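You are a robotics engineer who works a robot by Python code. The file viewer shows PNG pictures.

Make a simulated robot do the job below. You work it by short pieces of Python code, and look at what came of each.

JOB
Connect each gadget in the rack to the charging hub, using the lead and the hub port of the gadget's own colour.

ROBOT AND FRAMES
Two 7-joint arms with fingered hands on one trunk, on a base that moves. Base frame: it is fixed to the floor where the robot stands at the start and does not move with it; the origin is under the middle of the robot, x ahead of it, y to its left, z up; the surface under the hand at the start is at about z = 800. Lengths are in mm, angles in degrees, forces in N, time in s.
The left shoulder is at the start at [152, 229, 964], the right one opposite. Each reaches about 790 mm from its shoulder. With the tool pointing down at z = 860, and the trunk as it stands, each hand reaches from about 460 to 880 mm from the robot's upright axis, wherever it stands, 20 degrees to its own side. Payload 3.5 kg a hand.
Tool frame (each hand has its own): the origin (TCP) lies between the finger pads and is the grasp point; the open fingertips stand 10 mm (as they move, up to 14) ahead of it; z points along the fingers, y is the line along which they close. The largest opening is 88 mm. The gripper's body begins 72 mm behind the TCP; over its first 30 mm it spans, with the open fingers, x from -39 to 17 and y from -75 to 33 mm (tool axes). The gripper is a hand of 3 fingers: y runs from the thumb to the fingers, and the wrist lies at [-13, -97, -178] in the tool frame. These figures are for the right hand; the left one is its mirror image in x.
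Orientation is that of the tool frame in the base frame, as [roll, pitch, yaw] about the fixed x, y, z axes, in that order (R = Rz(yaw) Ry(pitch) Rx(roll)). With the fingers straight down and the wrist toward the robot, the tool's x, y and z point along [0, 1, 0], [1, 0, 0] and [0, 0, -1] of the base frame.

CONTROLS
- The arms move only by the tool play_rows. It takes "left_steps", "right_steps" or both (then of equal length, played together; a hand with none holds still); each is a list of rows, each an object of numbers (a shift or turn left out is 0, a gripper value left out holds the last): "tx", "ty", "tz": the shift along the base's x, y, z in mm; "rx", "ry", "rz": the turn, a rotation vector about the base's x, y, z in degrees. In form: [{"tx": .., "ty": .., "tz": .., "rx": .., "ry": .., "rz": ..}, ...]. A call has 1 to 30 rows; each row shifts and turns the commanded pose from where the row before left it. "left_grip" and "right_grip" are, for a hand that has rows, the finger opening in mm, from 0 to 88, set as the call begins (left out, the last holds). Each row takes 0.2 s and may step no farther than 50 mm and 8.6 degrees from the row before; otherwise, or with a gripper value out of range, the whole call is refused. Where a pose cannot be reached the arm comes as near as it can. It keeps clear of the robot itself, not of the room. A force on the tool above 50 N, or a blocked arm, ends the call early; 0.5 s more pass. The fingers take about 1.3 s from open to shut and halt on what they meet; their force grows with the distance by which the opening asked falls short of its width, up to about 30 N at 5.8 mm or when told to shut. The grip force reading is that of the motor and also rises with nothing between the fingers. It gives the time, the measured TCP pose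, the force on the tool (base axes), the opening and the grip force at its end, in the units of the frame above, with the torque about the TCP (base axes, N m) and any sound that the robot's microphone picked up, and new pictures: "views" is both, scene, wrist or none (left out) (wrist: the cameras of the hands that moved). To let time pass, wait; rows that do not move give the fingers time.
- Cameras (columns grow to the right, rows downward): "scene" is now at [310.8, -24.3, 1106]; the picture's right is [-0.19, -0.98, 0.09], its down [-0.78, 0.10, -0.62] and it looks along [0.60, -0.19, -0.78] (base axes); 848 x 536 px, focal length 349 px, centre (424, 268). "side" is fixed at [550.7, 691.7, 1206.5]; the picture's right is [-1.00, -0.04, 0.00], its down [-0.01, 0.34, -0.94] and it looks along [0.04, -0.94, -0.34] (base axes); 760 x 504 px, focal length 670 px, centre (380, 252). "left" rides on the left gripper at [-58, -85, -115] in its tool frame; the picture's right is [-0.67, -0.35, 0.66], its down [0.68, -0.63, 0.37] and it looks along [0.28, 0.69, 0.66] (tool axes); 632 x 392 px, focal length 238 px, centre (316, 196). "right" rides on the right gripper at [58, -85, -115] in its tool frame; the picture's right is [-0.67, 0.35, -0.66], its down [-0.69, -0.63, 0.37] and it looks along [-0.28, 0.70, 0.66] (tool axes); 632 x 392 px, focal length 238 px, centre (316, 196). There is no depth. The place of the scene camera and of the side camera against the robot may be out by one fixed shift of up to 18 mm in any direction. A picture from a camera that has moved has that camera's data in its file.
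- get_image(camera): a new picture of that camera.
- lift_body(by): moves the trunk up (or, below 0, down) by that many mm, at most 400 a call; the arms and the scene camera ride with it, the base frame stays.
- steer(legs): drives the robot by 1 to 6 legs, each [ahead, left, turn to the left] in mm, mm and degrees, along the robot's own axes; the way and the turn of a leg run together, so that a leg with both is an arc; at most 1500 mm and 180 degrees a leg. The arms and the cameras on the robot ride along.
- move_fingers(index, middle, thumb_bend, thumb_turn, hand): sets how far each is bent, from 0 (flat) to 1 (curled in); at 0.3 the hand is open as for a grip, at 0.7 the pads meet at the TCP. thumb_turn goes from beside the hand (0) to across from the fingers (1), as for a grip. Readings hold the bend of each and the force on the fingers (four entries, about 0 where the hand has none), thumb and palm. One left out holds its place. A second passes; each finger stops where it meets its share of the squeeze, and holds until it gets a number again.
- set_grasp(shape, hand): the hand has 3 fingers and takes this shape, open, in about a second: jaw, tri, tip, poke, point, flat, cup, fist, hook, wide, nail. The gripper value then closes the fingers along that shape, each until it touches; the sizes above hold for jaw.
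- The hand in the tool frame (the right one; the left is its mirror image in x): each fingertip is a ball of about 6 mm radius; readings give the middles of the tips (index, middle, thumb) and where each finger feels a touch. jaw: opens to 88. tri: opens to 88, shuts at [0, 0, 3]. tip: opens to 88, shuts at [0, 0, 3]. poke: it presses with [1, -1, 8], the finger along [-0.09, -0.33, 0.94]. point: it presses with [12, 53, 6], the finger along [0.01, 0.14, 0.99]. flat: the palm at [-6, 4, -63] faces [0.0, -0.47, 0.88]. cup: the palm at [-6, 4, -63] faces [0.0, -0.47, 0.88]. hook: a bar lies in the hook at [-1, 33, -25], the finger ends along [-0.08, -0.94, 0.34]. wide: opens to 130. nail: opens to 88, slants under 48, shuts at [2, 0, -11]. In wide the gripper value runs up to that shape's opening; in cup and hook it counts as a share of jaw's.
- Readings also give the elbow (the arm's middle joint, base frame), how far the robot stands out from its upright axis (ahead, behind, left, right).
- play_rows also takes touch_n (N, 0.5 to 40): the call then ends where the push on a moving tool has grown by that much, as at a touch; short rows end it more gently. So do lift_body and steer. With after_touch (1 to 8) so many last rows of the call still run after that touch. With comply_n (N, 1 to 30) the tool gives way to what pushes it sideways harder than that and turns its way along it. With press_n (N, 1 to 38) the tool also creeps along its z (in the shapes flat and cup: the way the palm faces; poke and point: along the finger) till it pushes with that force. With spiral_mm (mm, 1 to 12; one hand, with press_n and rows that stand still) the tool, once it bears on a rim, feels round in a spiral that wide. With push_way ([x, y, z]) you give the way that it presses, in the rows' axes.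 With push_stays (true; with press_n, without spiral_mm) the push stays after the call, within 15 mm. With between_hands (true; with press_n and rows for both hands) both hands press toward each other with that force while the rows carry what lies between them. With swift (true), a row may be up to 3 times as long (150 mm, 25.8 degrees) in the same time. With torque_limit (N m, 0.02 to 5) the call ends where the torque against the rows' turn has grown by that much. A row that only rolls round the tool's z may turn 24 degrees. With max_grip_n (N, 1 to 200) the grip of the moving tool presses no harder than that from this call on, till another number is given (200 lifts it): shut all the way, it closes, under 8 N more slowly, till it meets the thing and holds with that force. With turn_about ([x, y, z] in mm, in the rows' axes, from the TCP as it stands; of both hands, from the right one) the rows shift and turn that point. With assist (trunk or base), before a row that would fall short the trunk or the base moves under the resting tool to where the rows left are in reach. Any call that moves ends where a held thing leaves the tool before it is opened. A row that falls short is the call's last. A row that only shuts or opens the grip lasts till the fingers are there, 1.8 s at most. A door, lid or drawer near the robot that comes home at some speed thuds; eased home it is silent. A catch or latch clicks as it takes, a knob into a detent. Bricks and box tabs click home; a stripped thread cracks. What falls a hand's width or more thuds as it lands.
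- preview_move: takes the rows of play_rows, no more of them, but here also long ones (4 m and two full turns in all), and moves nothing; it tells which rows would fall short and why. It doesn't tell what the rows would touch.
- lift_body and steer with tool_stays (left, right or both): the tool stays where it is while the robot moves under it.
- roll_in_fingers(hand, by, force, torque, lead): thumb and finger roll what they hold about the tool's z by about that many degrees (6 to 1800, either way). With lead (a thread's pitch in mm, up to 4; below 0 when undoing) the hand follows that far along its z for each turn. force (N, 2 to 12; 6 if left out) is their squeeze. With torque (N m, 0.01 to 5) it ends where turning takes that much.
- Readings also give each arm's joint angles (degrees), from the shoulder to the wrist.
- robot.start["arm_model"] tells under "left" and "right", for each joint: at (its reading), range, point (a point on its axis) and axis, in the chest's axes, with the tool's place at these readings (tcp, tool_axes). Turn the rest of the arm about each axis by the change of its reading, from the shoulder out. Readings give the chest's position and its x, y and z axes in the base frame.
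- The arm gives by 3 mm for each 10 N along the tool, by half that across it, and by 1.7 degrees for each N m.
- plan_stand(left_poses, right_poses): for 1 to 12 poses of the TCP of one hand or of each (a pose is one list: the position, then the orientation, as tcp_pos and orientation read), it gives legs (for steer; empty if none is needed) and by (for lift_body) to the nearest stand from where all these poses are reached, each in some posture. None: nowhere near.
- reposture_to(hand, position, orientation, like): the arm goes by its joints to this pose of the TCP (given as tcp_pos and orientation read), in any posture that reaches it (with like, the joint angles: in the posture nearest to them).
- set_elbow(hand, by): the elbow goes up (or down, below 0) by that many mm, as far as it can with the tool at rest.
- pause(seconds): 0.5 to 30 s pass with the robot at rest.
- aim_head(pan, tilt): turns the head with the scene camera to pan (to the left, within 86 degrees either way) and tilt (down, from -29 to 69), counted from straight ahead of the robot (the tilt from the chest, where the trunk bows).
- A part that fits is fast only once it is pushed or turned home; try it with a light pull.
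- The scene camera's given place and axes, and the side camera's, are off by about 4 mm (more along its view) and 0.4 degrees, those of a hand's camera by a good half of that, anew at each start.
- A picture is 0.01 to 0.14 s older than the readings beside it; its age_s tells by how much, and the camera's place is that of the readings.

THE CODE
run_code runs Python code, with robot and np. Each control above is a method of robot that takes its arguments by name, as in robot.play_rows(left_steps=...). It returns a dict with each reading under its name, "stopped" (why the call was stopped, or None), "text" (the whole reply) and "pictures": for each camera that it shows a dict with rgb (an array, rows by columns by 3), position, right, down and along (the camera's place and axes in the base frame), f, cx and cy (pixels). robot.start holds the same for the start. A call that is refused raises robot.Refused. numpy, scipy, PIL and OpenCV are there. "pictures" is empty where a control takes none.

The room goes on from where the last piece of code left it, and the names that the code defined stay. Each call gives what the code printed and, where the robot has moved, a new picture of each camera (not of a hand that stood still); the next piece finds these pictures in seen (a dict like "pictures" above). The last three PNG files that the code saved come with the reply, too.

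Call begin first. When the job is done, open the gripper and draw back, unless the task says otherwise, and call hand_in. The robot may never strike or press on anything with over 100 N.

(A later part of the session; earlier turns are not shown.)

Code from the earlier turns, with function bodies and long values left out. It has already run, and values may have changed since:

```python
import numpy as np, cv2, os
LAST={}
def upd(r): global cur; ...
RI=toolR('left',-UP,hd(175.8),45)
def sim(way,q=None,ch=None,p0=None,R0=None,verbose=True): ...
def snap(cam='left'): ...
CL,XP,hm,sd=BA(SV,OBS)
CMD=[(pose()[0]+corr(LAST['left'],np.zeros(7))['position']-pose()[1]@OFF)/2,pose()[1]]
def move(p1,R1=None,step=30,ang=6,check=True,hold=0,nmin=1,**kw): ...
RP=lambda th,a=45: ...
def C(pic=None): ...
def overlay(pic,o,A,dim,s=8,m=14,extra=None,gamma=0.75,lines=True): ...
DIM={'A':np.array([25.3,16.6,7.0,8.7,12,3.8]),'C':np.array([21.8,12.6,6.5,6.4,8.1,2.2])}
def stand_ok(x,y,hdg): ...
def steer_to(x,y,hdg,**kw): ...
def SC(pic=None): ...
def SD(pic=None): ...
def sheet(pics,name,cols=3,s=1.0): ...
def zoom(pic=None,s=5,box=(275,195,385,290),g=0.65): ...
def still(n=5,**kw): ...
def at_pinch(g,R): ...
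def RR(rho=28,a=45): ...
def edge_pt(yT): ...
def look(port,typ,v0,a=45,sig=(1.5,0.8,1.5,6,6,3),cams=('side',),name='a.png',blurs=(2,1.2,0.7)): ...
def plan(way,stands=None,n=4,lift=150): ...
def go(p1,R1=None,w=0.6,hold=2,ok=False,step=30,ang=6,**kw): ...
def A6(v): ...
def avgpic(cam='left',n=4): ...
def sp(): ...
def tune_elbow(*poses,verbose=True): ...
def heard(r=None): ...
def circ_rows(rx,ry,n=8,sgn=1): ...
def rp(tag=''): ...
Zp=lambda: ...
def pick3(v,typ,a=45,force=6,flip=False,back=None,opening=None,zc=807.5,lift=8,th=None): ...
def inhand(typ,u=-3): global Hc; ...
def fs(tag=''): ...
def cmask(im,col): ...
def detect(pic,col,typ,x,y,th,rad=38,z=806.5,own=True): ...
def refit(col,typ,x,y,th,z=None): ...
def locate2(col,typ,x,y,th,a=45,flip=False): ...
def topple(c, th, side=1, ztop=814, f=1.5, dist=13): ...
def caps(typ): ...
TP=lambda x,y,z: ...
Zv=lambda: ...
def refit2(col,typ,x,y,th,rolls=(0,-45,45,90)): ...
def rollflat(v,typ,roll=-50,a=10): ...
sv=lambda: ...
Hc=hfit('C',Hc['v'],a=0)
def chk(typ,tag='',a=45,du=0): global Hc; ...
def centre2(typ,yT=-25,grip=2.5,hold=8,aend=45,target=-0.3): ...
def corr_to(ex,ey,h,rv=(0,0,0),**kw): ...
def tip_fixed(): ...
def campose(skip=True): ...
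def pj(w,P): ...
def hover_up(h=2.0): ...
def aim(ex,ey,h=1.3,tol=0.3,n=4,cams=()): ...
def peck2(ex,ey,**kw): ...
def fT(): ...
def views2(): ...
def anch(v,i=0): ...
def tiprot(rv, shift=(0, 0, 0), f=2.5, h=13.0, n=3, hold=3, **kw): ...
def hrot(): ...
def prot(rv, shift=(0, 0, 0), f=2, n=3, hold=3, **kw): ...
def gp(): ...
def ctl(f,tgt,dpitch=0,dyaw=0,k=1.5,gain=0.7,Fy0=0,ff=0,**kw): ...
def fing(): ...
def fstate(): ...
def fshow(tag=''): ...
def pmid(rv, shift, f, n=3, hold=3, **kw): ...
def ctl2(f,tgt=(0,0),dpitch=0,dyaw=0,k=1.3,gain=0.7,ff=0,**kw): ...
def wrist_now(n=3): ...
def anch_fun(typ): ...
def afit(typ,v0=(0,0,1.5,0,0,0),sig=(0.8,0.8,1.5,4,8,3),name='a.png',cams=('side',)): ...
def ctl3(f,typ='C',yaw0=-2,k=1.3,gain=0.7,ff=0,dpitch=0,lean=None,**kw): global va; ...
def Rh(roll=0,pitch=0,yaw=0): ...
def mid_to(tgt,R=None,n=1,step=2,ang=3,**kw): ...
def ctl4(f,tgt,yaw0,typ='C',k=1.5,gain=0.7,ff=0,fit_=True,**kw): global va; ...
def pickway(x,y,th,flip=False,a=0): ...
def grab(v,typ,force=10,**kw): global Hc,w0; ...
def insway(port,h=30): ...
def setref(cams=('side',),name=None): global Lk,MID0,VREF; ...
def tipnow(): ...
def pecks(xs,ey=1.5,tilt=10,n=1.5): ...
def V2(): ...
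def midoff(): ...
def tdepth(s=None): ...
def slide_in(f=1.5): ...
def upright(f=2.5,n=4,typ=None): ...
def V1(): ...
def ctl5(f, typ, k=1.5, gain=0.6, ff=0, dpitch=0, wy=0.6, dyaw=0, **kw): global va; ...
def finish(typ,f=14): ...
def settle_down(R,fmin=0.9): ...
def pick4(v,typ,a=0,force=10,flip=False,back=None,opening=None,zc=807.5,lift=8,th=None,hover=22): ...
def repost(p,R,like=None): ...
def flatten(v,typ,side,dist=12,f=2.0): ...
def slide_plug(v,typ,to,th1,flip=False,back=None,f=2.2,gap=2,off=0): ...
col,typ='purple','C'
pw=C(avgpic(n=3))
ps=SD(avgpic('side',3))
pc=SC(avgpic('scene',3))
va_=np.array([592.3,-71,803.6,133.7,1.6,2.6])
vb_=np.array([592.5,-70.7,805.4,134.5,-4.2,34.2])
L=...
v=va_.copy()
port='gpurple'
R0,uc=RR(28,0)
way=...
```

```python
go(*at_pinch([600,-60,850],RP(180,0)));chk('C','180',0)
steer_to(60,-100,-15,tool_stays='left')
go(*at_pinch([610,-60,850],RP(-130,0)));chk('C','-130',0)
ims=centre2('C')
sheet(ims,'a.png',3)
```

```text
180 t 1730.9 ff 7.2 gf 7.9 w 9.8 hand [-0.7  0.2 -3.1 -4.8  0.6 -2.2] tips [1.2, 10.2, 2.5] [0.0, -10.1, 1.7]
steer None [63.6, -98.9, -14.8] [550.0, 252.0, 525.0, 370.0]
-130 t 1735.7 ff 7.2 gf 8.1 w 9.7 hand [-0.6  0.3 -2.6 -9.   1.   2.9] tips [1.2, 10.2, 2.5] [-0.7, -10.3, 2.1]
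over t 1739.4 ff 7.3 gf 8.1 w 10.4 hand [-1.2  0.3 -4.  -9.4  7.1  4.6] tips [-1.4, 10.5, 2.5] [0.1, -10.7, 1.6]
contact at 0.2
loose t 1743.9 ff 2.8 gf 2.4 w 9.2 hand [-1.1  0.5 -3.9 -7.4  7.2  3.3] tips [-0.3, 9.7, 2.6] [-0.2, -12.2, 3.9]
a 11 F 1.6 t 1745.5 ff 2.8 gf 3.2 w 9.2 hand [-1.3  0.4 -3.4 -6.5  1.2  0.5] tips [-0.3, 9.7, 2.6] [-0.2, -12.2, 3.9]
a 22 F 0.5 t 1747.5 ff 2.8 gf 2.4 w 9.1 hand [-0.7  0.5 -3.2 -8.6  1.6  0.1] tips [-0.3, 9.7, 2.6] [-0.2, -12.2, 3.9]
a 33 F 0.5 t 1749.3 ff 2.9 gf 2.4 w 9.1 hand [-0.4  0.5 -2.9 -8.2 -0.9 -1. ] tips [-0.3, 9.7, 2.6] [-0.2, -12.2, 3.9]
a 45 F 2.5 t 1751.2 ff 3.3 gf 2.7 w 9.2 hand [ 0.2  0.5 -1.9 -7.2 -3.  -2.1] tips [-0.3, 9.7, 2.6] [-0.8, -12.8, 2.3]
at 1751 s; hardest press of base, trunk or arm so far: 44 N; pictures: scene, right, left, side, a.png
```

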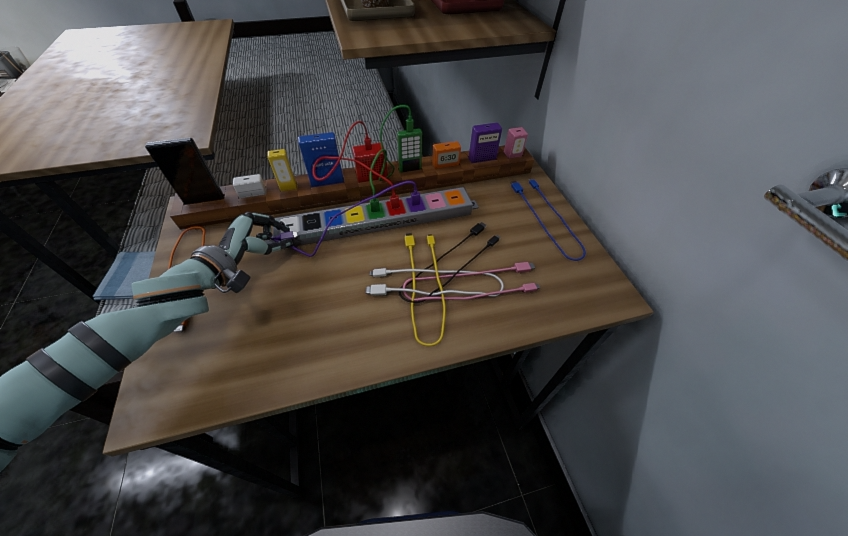

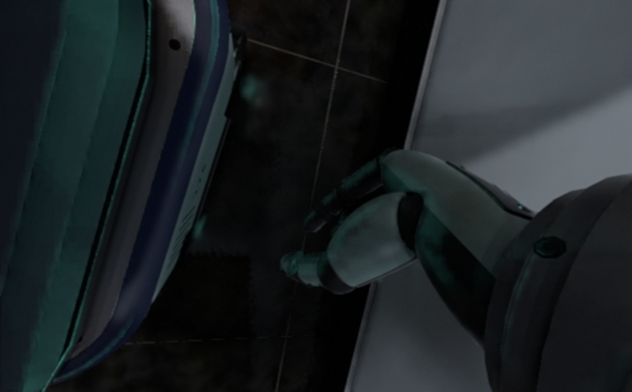

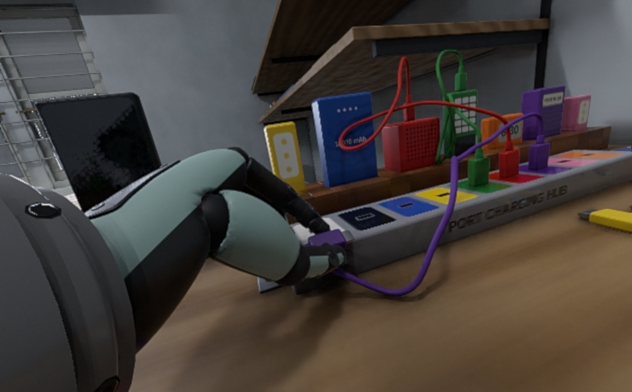

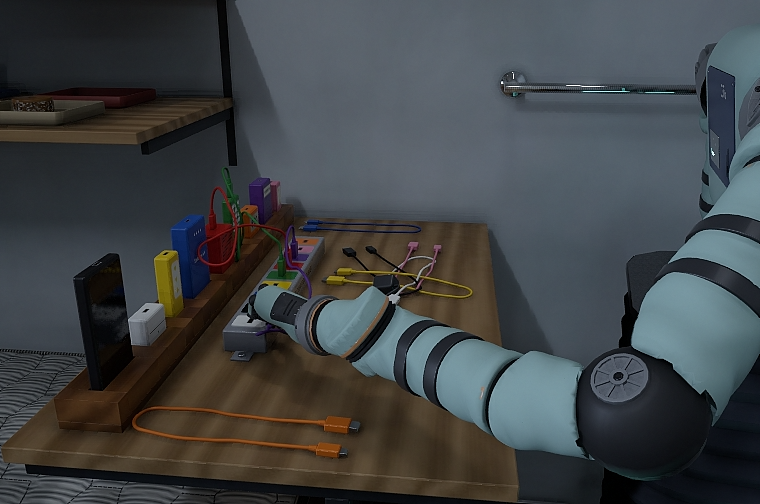

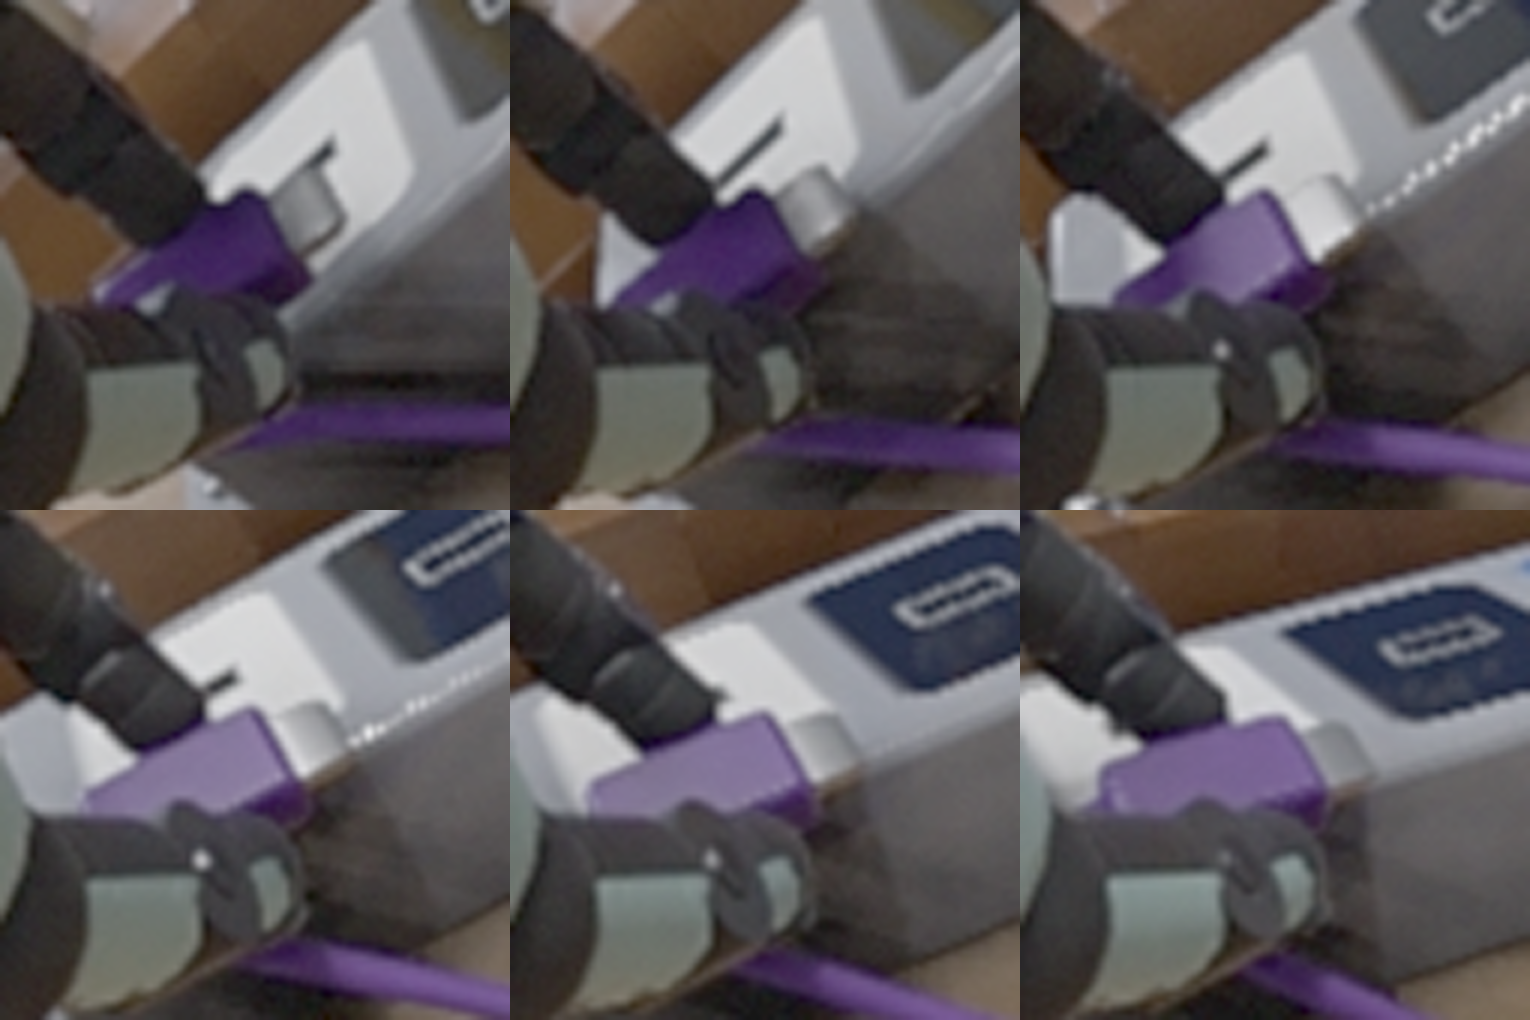

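```python
uc=RR(28)[1];ims=[]
for i in range(2):
    move(CMD[0]-uc*0.8,step=0.5,hold=2,views='wrist');F=np.array(cur['left_mean force'])@uc;v=chk('C','F %.1f'%F,45,0.4);ims.append(Zv())
    if v[2]>-1.0 or F>6: break
still(6,left_grip=0,max_grip_n=8);go(CMD[0]+uc*14,step=3);chk('C','up');ims.append(Zv())
go(*at_pinch([650,-110,900],RP(-100,45)));chk('C','high');ims.append(Zv())
sheet(ims,'a.png',3)
plan(insway('gpurple'),stands=[(x,y,h) for x in (100,130,160) for y in (-120,-160,-200) for h in (-25,-35,-45,-55)],n=8)
```

```text
F 3.7 t 1755.5 ff 3.0 gf 2.0 w 9.2 hand [-0.   0.6 -1.2 -7.3 -3.4 -2.4] tips [-0.3, 9.7, 2.6] [-0.8, -12.8, 2.3]
F 3.7 t 1756.8 ff 2.8 gf 2.3 w 9.2 hand [ 0.2  0.6 -0.4 -7.8 -3.2 -2.6] tips [-0.3, 9.7, 2.6] [-0.8, -12.8, 2.3]
up t 1760.0 ff 7.9 gf 8.5 w 9.1 hand [-0.1  0.5 -0.2 -4.1 -4.7 -3.8] tips [-1.1, 10.0, 1.9] [-0.2, -11.1, 2.6]
elbow 941.3 -> 1034.2 
high t 1763.0 ff 8.1 gf 8.7 w 9.1 hand [-0.1  0.5 -0.5 -2.8 -3.3 -7.7] tips [-1.1, 10.0, 1.9] [-0.2, -11.1, 2.6]
   (82, (130, -160, -55), array([ 61.,  64., -45.,  88.,  55., -61.,   7.]), array([ 61.,  64., -43.,  81.,  70., -56.,   9.]))
   (76, (100, -160, -55), array([ 62.,  64., -45.,  81.,  58., -56.,  -0.]), array([ 63.,  63., -44.,  73.,  75., -53.,  -0.]))
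   (75, (100, -200, -55), array([ 58.,  71., -45.,  89.,  59., -54.,   3.]), array([ 59.,  71., -45.,  81.,  76., -50.,   2.]))
   (74, (130, -120, -55), array([ 65.,  56., -45.,  79.,  54., -61.,   4.]), array([ 65.,  56., -42.,  72.,  69., -57.,   6.]))
   (72, (130, -200, -55), array([ 57.,  72., -45.,  96.,  56., -58.,  10.]), array([ 57.,  72., -44.,  89.,  71., -52.,  11.]))
   (67, (130, -160, -45), array([ 85.,  54., -75.,  76.,  58., -47.,  11.]), array([ 85.,  53., -76.,  68.,  78., -41.,   7.]))
   (59, (100, -120, -55), array([ 82.,  63., -75.,  72.,  61., -44.,   8.]), array([ 82.,  62., -76.,  63.,  84., -38.,   1.]))
   (49, (100, -160, -45), array([ 85.,  52., -75.,  68.,  63., -42.,   1.]), array([ 85.,  51., -75.,  58.,  88., -39.,  -7.]))
at 1763 s; hardest press of base, trunk or arm so far: 44 N; pictures: scene, left, side, a.png
```

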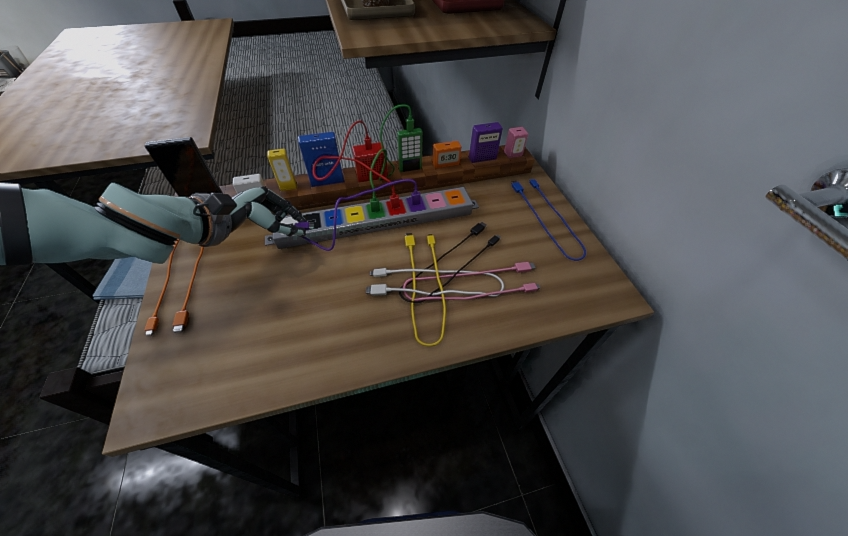

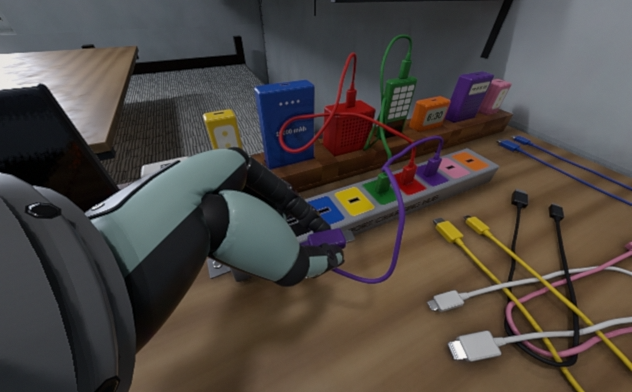

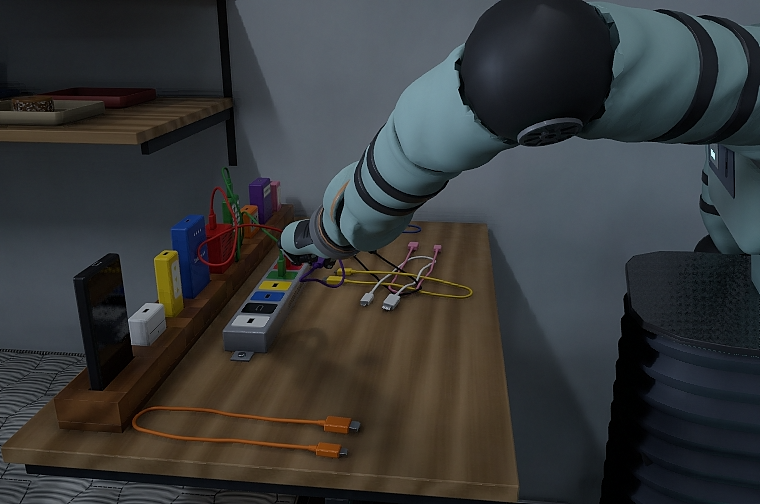

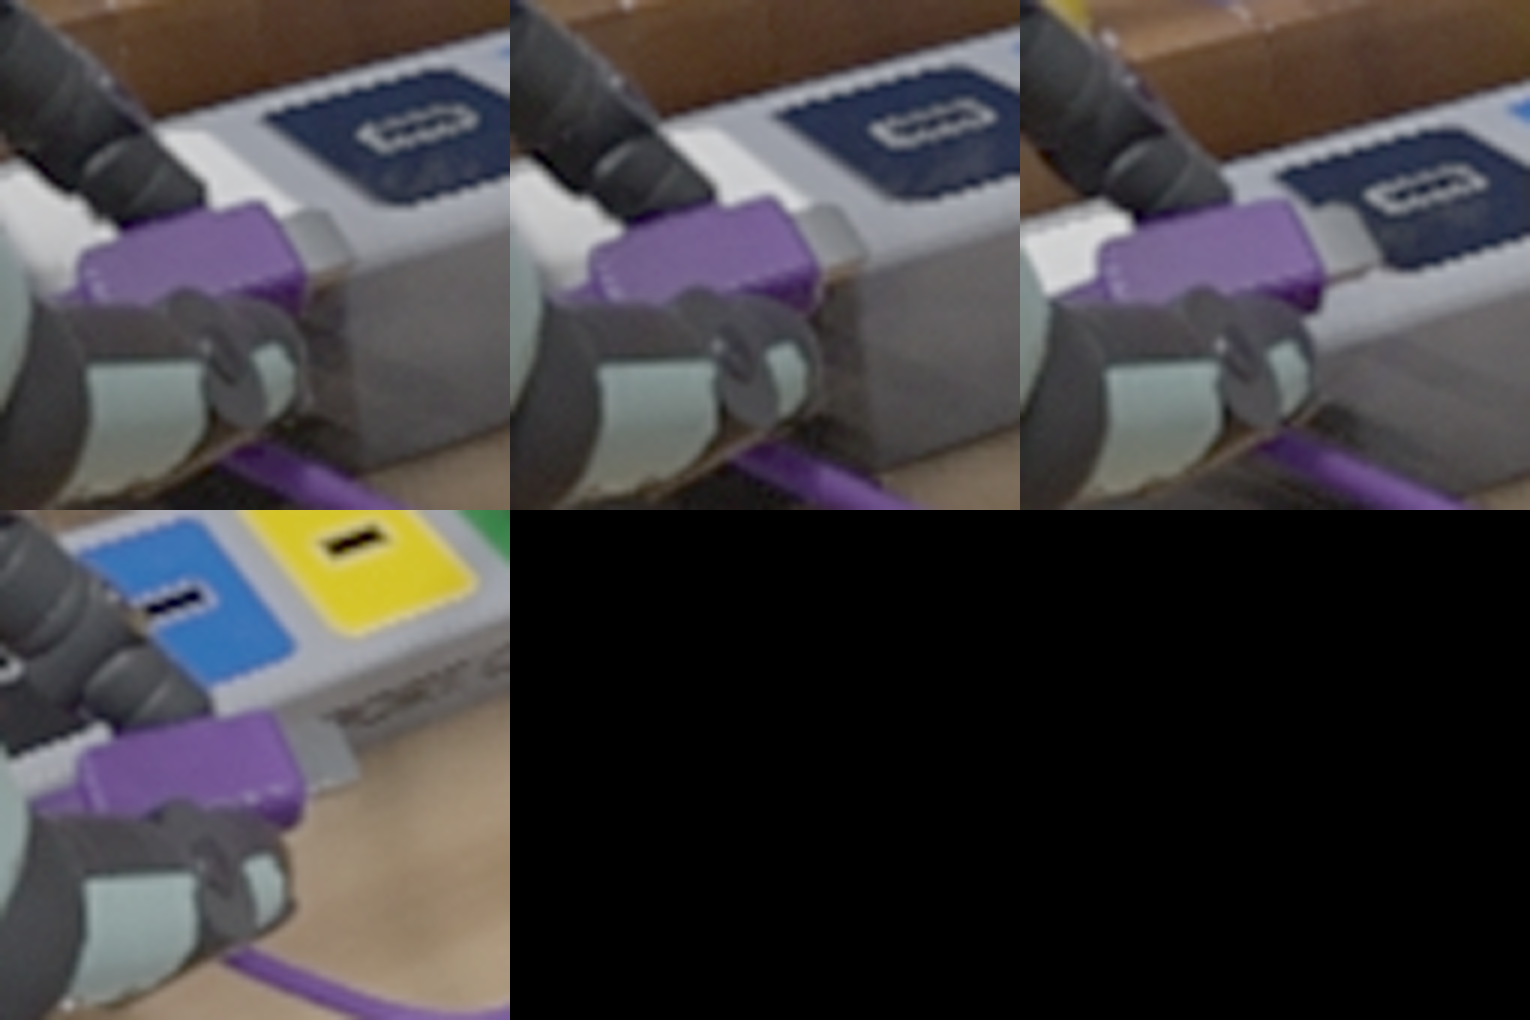

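```python
go(*at_pinch([620,-200,930],RI));chk('C','RI')
print(stand_ok(115,-160,-50))
steer_to(115,-160,-50,tool_stays='left');chk('C','steered')
tune_elbow(at_pinch(XP[port]+[0,0,30],RI),tuple(CMD))
upd(robot.aim_head(pan=15,tilt=38))
way=[at_pinch([680,-380,980],RI),at_pinch([730,-490,985],RI),at_pinch(XP[port]+[0,0,44],RI)]
print(sim(way))
```

```text
RI t 1768.5 ff 7.6 gf 8.0 w 8.2 hand [ 0.7  0.5 -1.1  3.1 -5.  -4.8] tips [-1.1, 10.0, 1.9] [0.3, -11.1, 3.1]
True
steer None [68.3, -104.9, -49.4] [451.0, 257.0, 599.0, 370.0]
steered t 1774.6 ff 7.6 gf 8.1 w 8.2 hand [ 0.6  0.6 -1.1  2.9 -2.6 -2.7] tips [-1.1, 10.0, 1.9] [0.3, -11.1, 3.1]
elbow: q3 -30 score 40 dz -21 [ 129  109 -148  144   21  -52   53] 1214
   [ 677.9 -379.8  982.1] q [ 129.   70. -136.  111.   41.  -41.   61.] err 0.0 elb [ 561.  -42. 1285.] (127.3, 'hub', 'h12')
   [ 727.9 -489.8  987.1] q [ 125.   47. -140.   78.   58.  -21.   47.] err 0.2 elb [ 530. -156. 1271.] (106.5, 'purple', 'h12')
   [ 810.4 -508.8  956.7] q [ 107.   42. -128.   47.  110.  -16.  -18.] err 0.2 elb [ 548. -179. 1183.] (45.6, 'purple', 'h12')
(array([ 107.1,   42.3, -128.1,   46.6,  109.6,  -15.9,  -18.4]), np.float64(0.24559276593049054), (45.6, 'purple', 'h12'))
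at 1776 s; hardest press of base, trunk or arm so far: 44 N; pictures: scene, right, left, side
```

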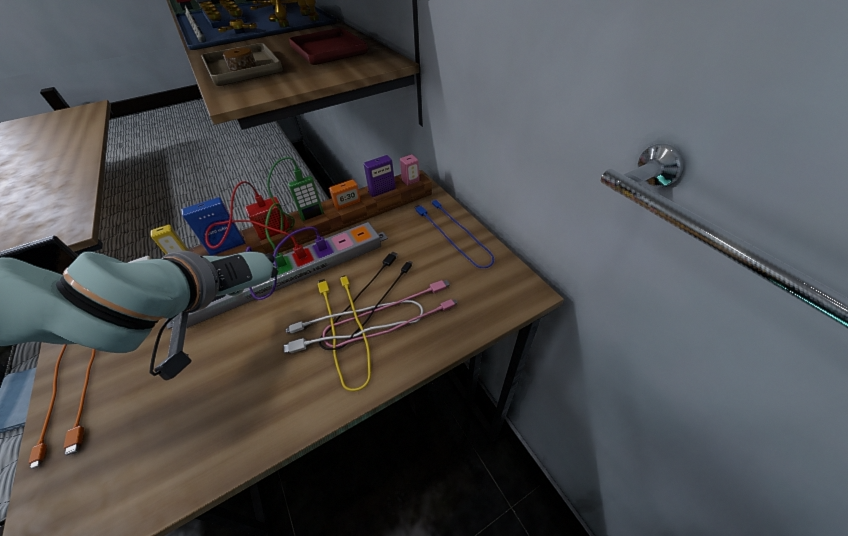

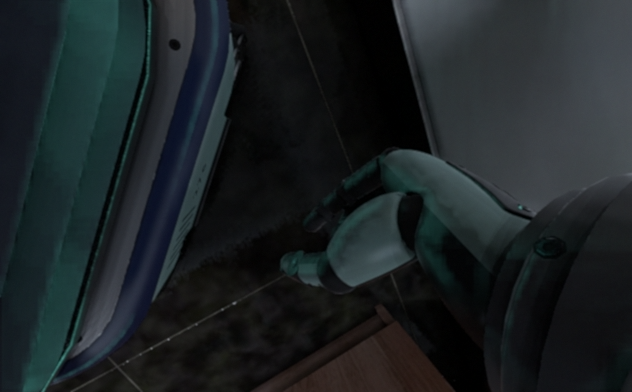

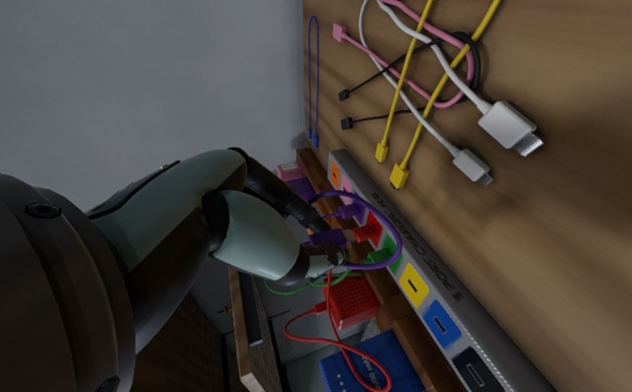

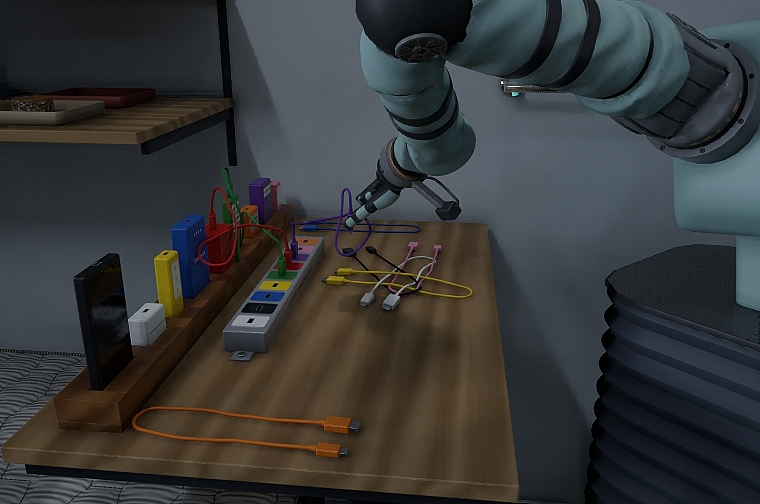

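```python
go(*at_pinch([670,-400,960],RI),step=20);chk('C','mid')
steer_to(115,-160,-50,tool_stays='left');print(cur['text'][:300]);chk('C','steered')
tune_elbow(at_pinch(XP[port]+[0,0,30],RI),tuple(CMD))
way=[at_pinch([730,-490,975],RI),at_pinch(XP[port]+[0,0,44],RI)]
print(sim(way))
```

```text
mid t 1779.8 ff 7.7 gf 7.3 w 6.1 hand [ 0.4  0.5 -1.7  1.9  1.3 -2. ] tips [0.0, 10.6, 3.6] [0.3, -11.1, 3.1]
steer None [114.3, -158.6, -49.3] [562.0, 262.0, 537.0, 370.0]
time_s: 1782.0
left_tcp_pos: [671.4, -396.9, 963.1]
left_orientation: [180.0, -44.9, -4.0]
left_ft_force: [-0.3, 0.8, 0.6]
left_wrist_torque: [-0.02, 0.02, 0.0]
left_width: 6.1
left_grasp_force: 7.8
left_shape: tip
left_bend: [0.65, 1.0, 0.67, 1.0]
left_finger forces: [7.8, 0.0, 0.0, 0.0, 7.8, 0.1]

steered t 1782.0 ff 7.8 gf 7.8 w 6.1 hand [ 0.4  0.5 -1.7  4.9  0.6 -3.2] tips [0.0, 10.6, 3.6] [0.3, -11.1, 3.1]
elbow: q3 -60 score 60 dz -119 [ 67  79 -59 128  55 -76  40] 1126
   [ 727.9 -489.8  977.1] q [ 76.  64. -61. 101.  58. -69.  24.] err 0.0 elb [ 647.  -99. 1109.] (99.4, 'purple', 'h12')
   [ 810.4 -508.8  956.7] q [ 77.  59. -62.  79.  60. -53.   5.] err 0.0 elb [ 643. -122. 1100.] (45.6, 'purple', 'h12')
(array([ 76.8,  59.5, -62.1,  78.6,  59.8, -52.8,   5.1]), np.float64(0.03390024524418587), (45.6, 'purple', 'h12'))
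at 1784 s; hardest press of base, trunk or arm so far: 44 N; pictures: scene, right, left, side
```

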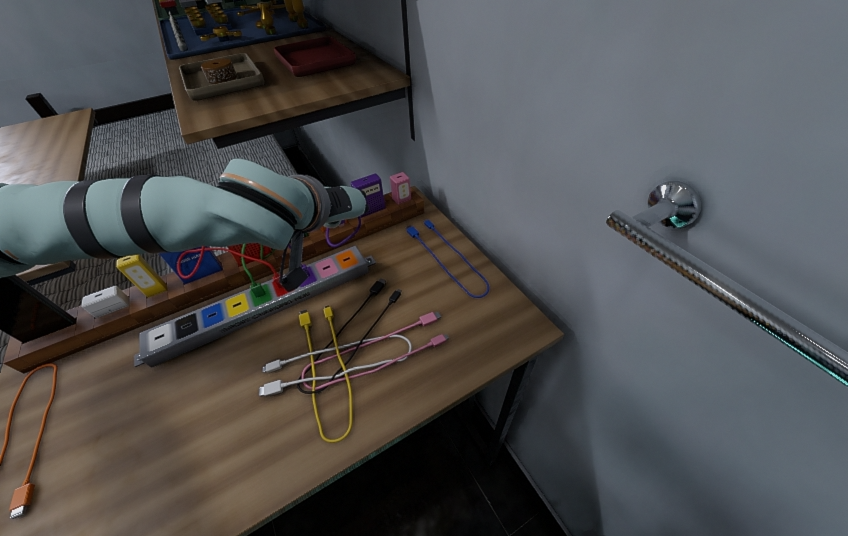

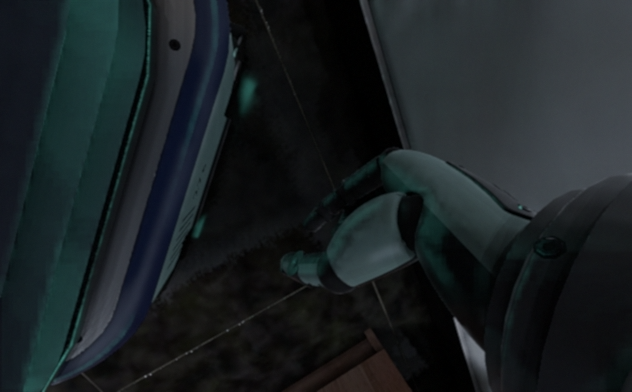

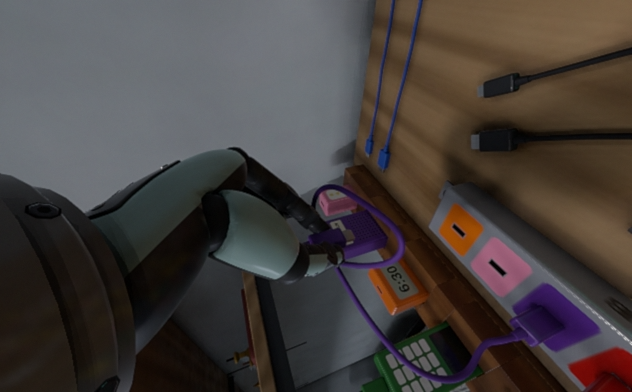

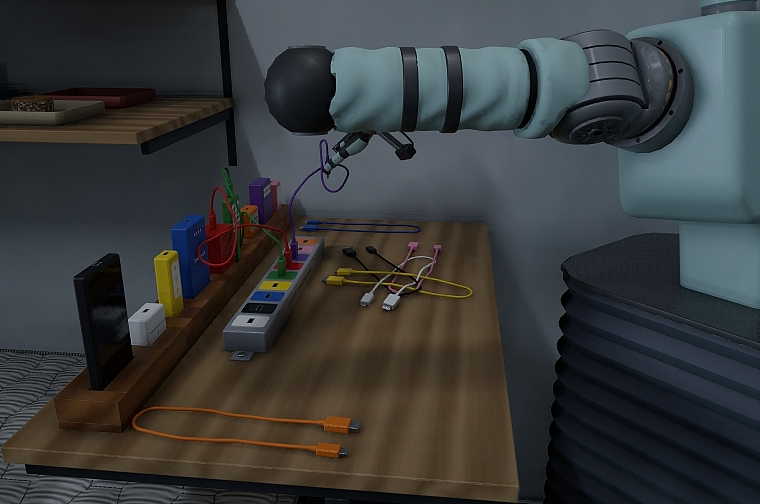

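```python
go(*at_pinch([735,-500,975],RI),step=15);chk('C','via');p1=LAST['left']
go(*at_pinch(XP[port]+[-25,0,58],RI),step=12);chk('C','near');p2=LAST['left']
sheet([zoom(p1,3,(230,130,460,330),0.6),zoom(p2,3,(230,130,460,330),0.6),zoom(snap('side'),5,(220,110,370,240),0.6),zoom(snap('scene'),4,(290,110,470,270),0.6)],'a.png',2)
```

```text
via t 1786.4 ff 7.7 gf 7.8 w 6.0 hand [ 0.2  0.6 -1.3 -0.1  3.8 -0.3] tips [0.0, 10.6, 3.6] [0.3, -11.1, 3.1]
near t 1787.9 ff 7.7 gf 7.9 w 6.0 hand [-0.1  0.7 -0.8 -5.6  4.5  1.9] tips [0.0, 10.6, 3.6] [0.3, -11.1, 3.1]
at 1788 s; hardest press of base, trunk or arm so far: 44 N; pictures: scene, left, side, a.png
```

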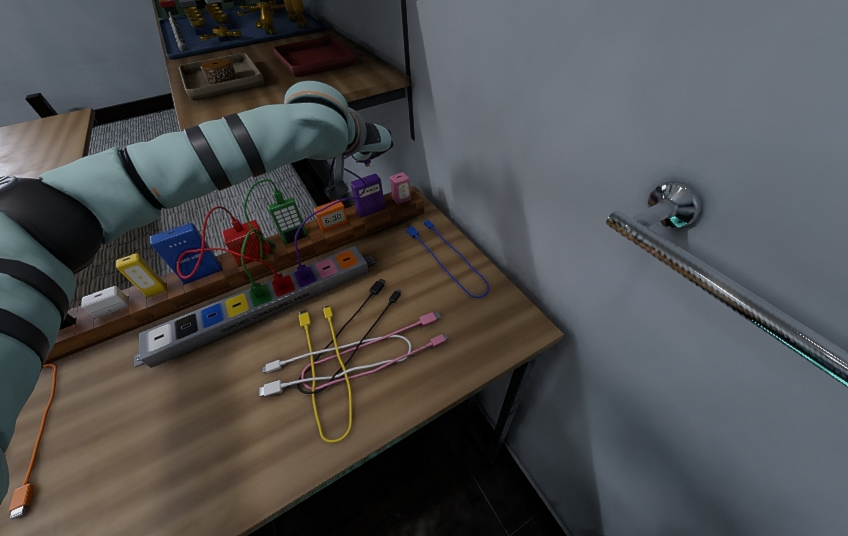

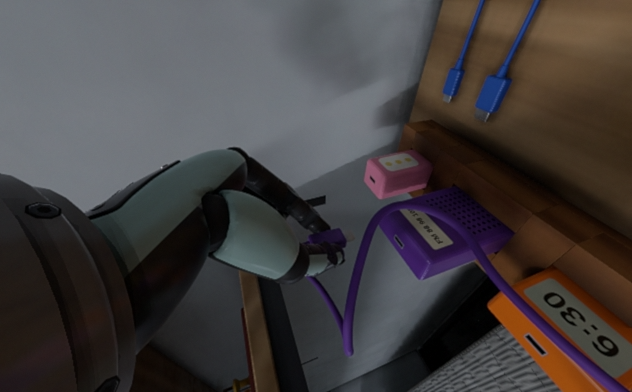

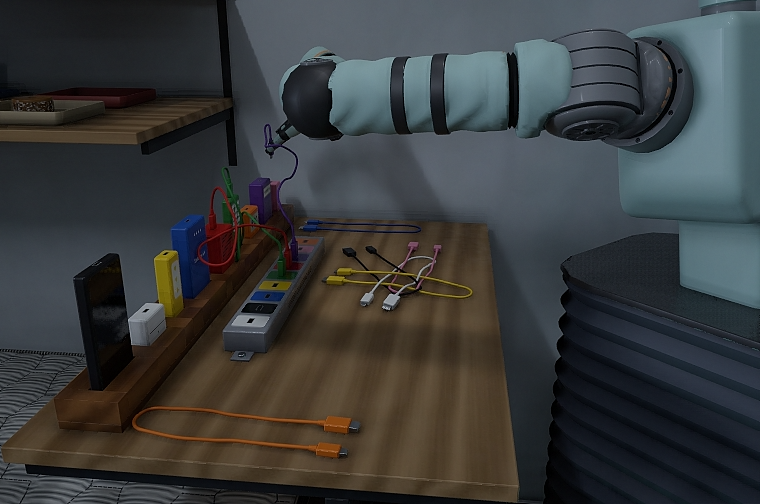

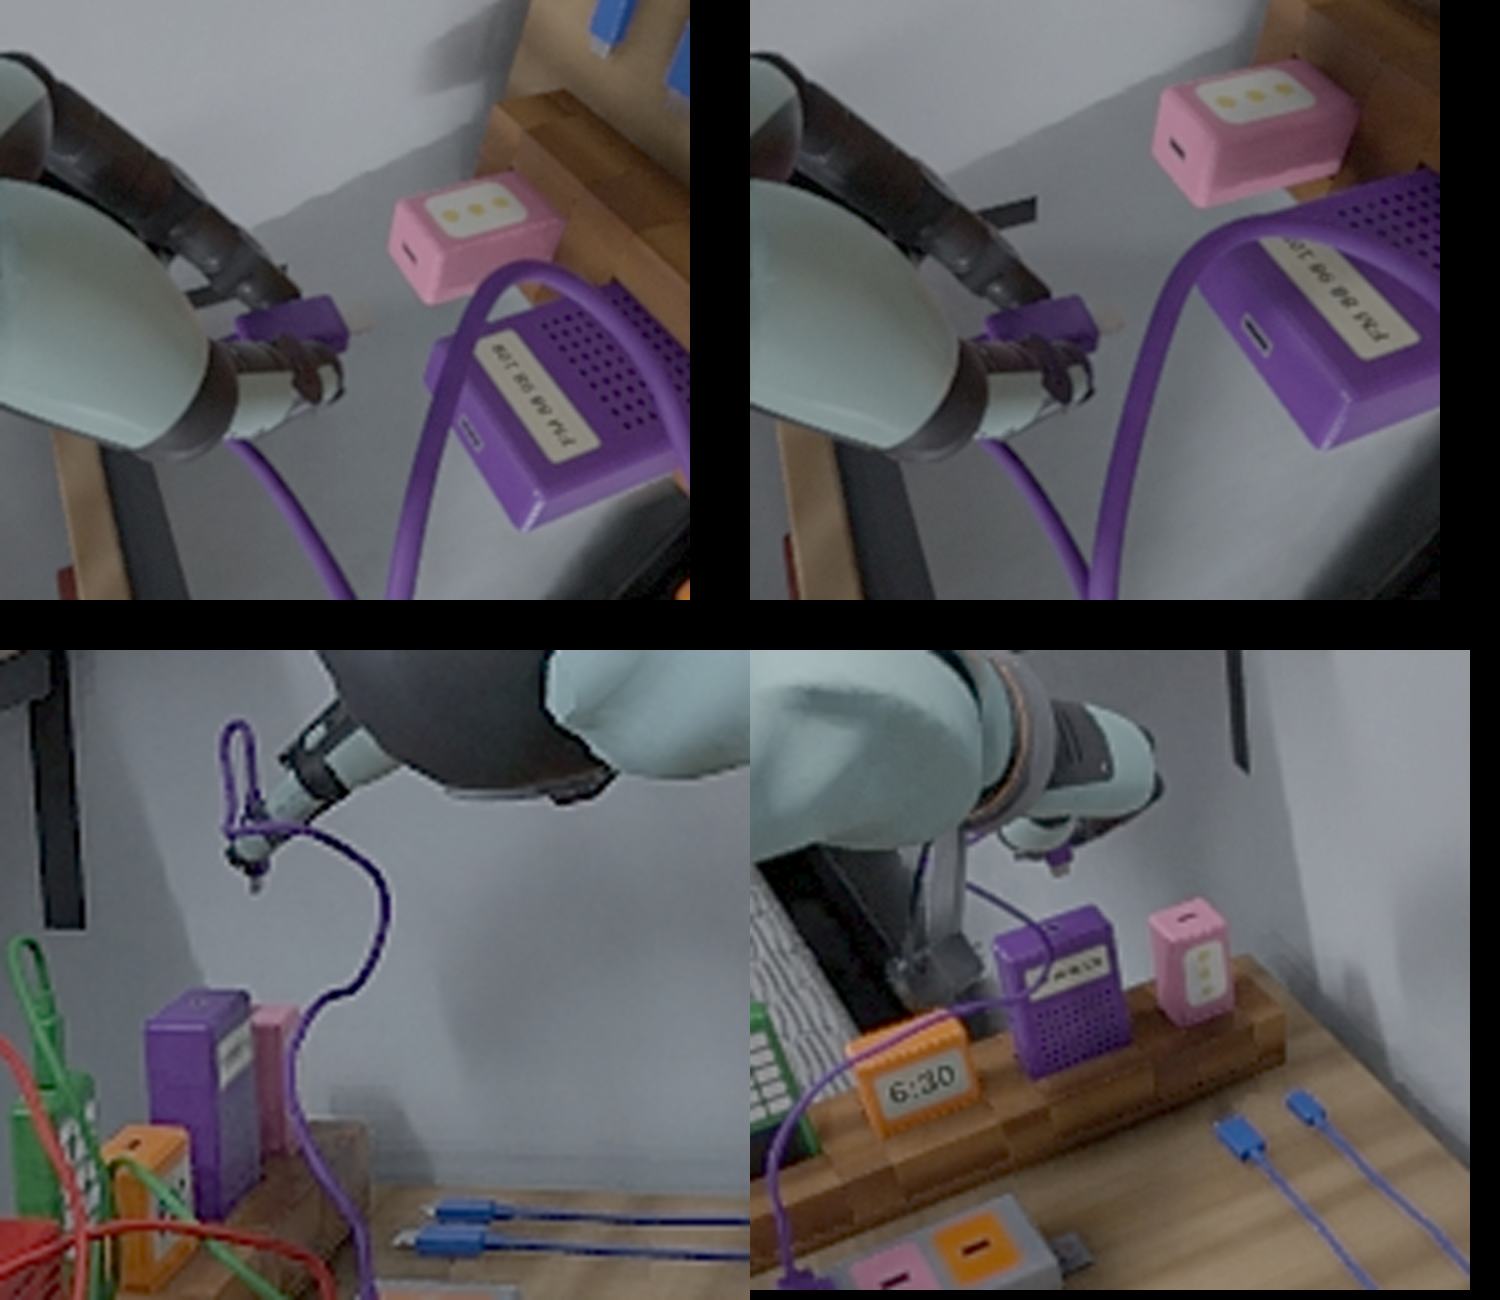

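```python
go(*at_pinch(XP[port]+[0,0,44],RI),step=8);chk('C','hover')
Lk=look(port,typ,Hc['v'],sig=(1.5,0.3,1.5,5,6,3),cams=('side','scene'))
```

```text
hover t 1789.2 ff 7.7 gf 7.9 w 6.0 hand [ 0.2  0.7 -1.4 -2.4  4.2  0.1] tips [0.0, 10.6, 3.6] [0.3, -11.1, 3.1]
cam fix [-0.1 -1.2 -0.6] 3 rms 0.19
hand [ 0.3  0.6 -1.3 -3.4  3.2 -0.7] shift [-0.   0.1 -0.1] | tip-port (x,y,z) [2.67, -1.67, 25.56] tilt [ 0.5 -3.4  3.6] tool-cmd [ 0.2 -1.1 -0.6]
at 1789 s; hardest press of base, trunk or arm so far: 44 N; pictures: scene, left, side, a.png
```

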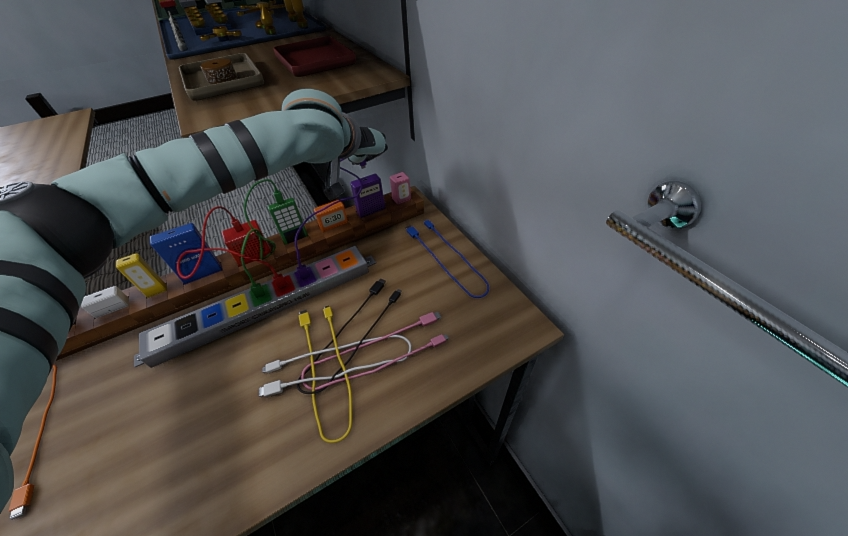

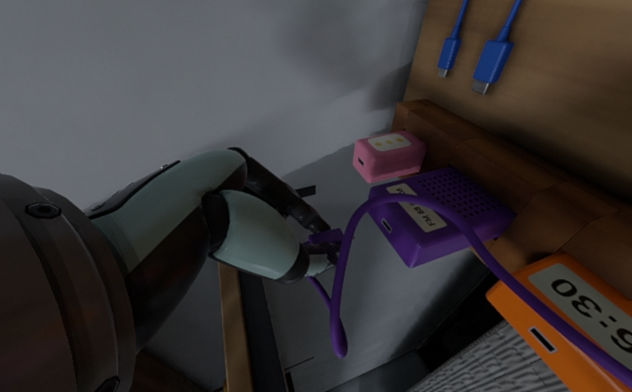

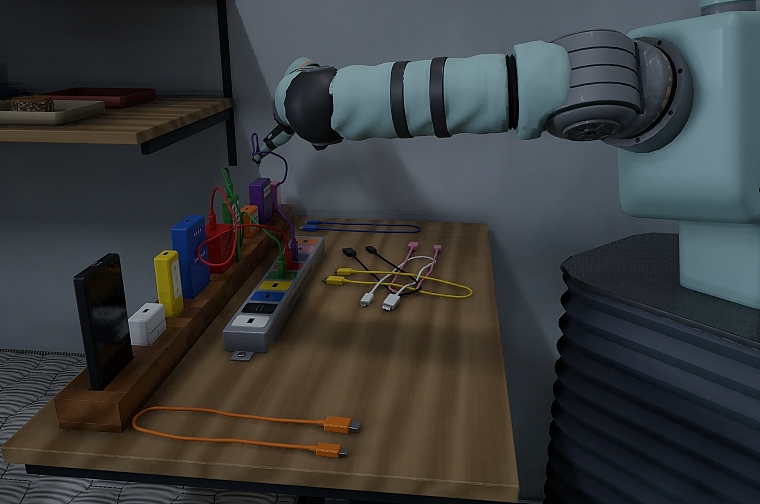

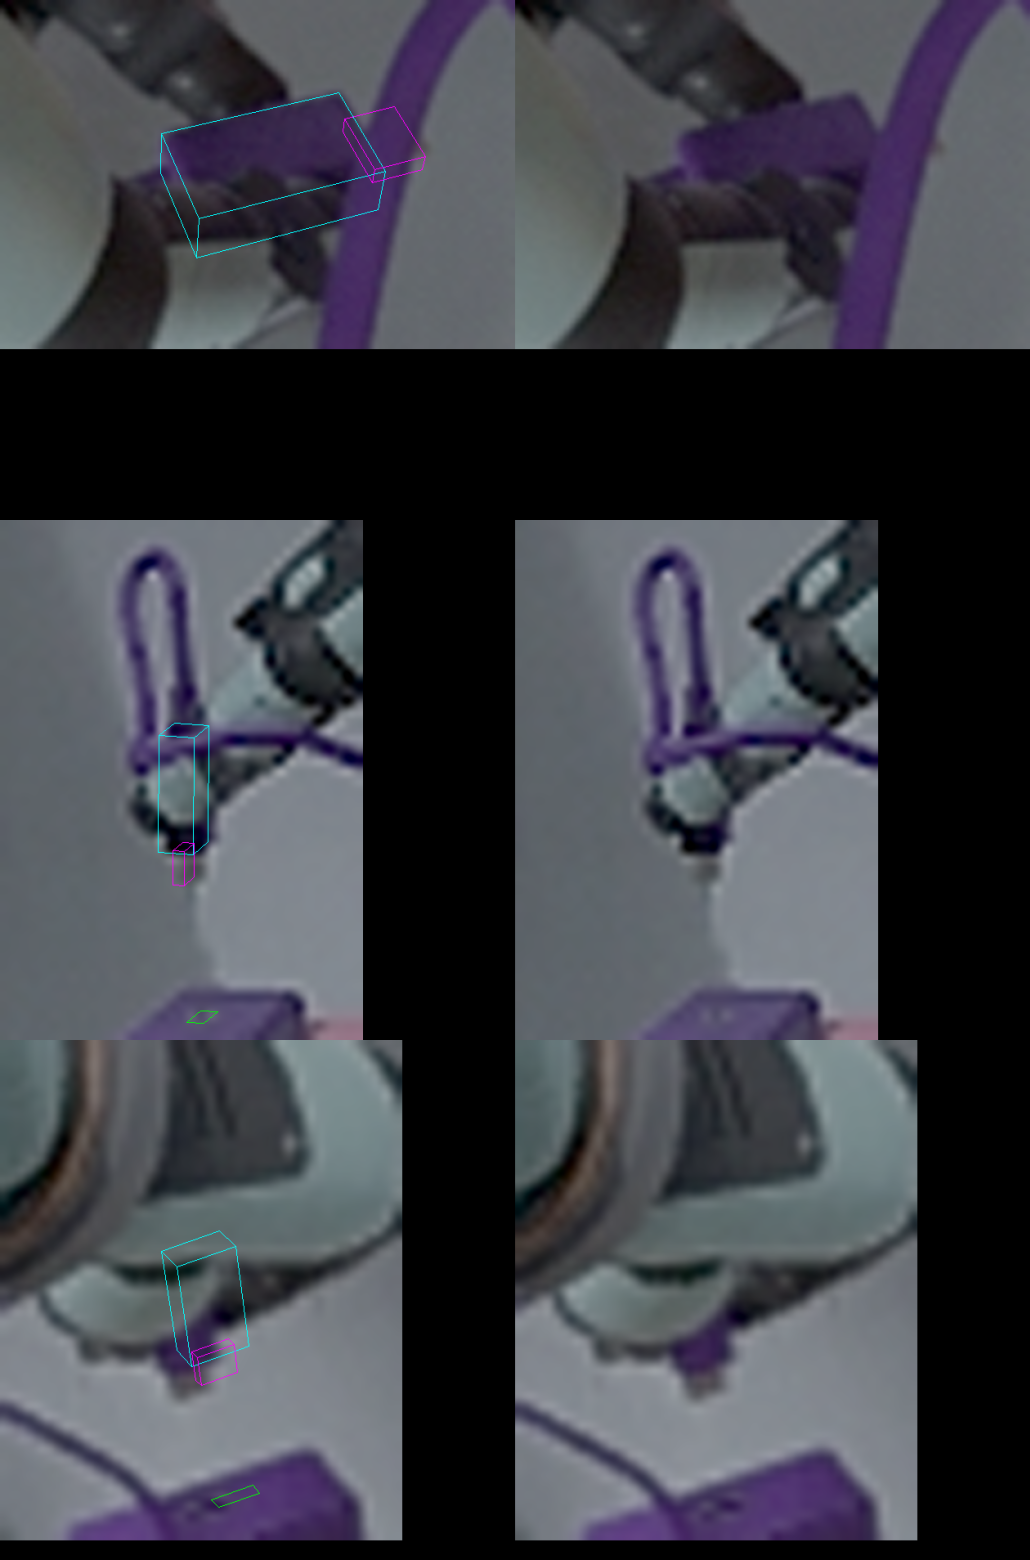

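```python
Lk=look(port,typ,Hc['v'],sig=(1.5,0.3,1.5,5,6,3),cams=('side',),name=None)
corr_to(0,0,10)
Lk=look(port,typ,Lk['v'],sig=(1.5,0.3,1.5,5,6,3),cams=('side',))
fshow()
```

```text
cam fix [-0.1 -1.2 -0.6] 3 rms 0.19
hand [ 0.3  0.7 -1.6 -1.5  3.3 -0.7] shift [-0.1  0.  -0.1] | tip-port (x,y,z) [2.95, -1.84, 25.52] tilt [ 0.5 -3.5  1.7] tool-cmd [ 0.2 -1.1 -0.6]
cam fix [ 0.4 -1.1 -0.4] 3 rms 0.18
hand [ 0.3  1.  -1.3 -4.6 -1.8 -2.2] shift [ 0.1 -0.  -0. ] | tip-port (x,y,z) [-1.35, 0.75, 9.95] tilt [2.3 1.3 4.8] tool-cmd [ 0.6 -0.5 -0.6]
 mid [-2.2  1.8 27.3] line y1 r1 gz 27.4 F [ 0.1  0.1 -0.1] hand [-0. -0.  0.] ff 7.8
at 1791 s; hardest press of base, trunk or arm so far: 44 N; pictures: scene, left, side, a.png
```

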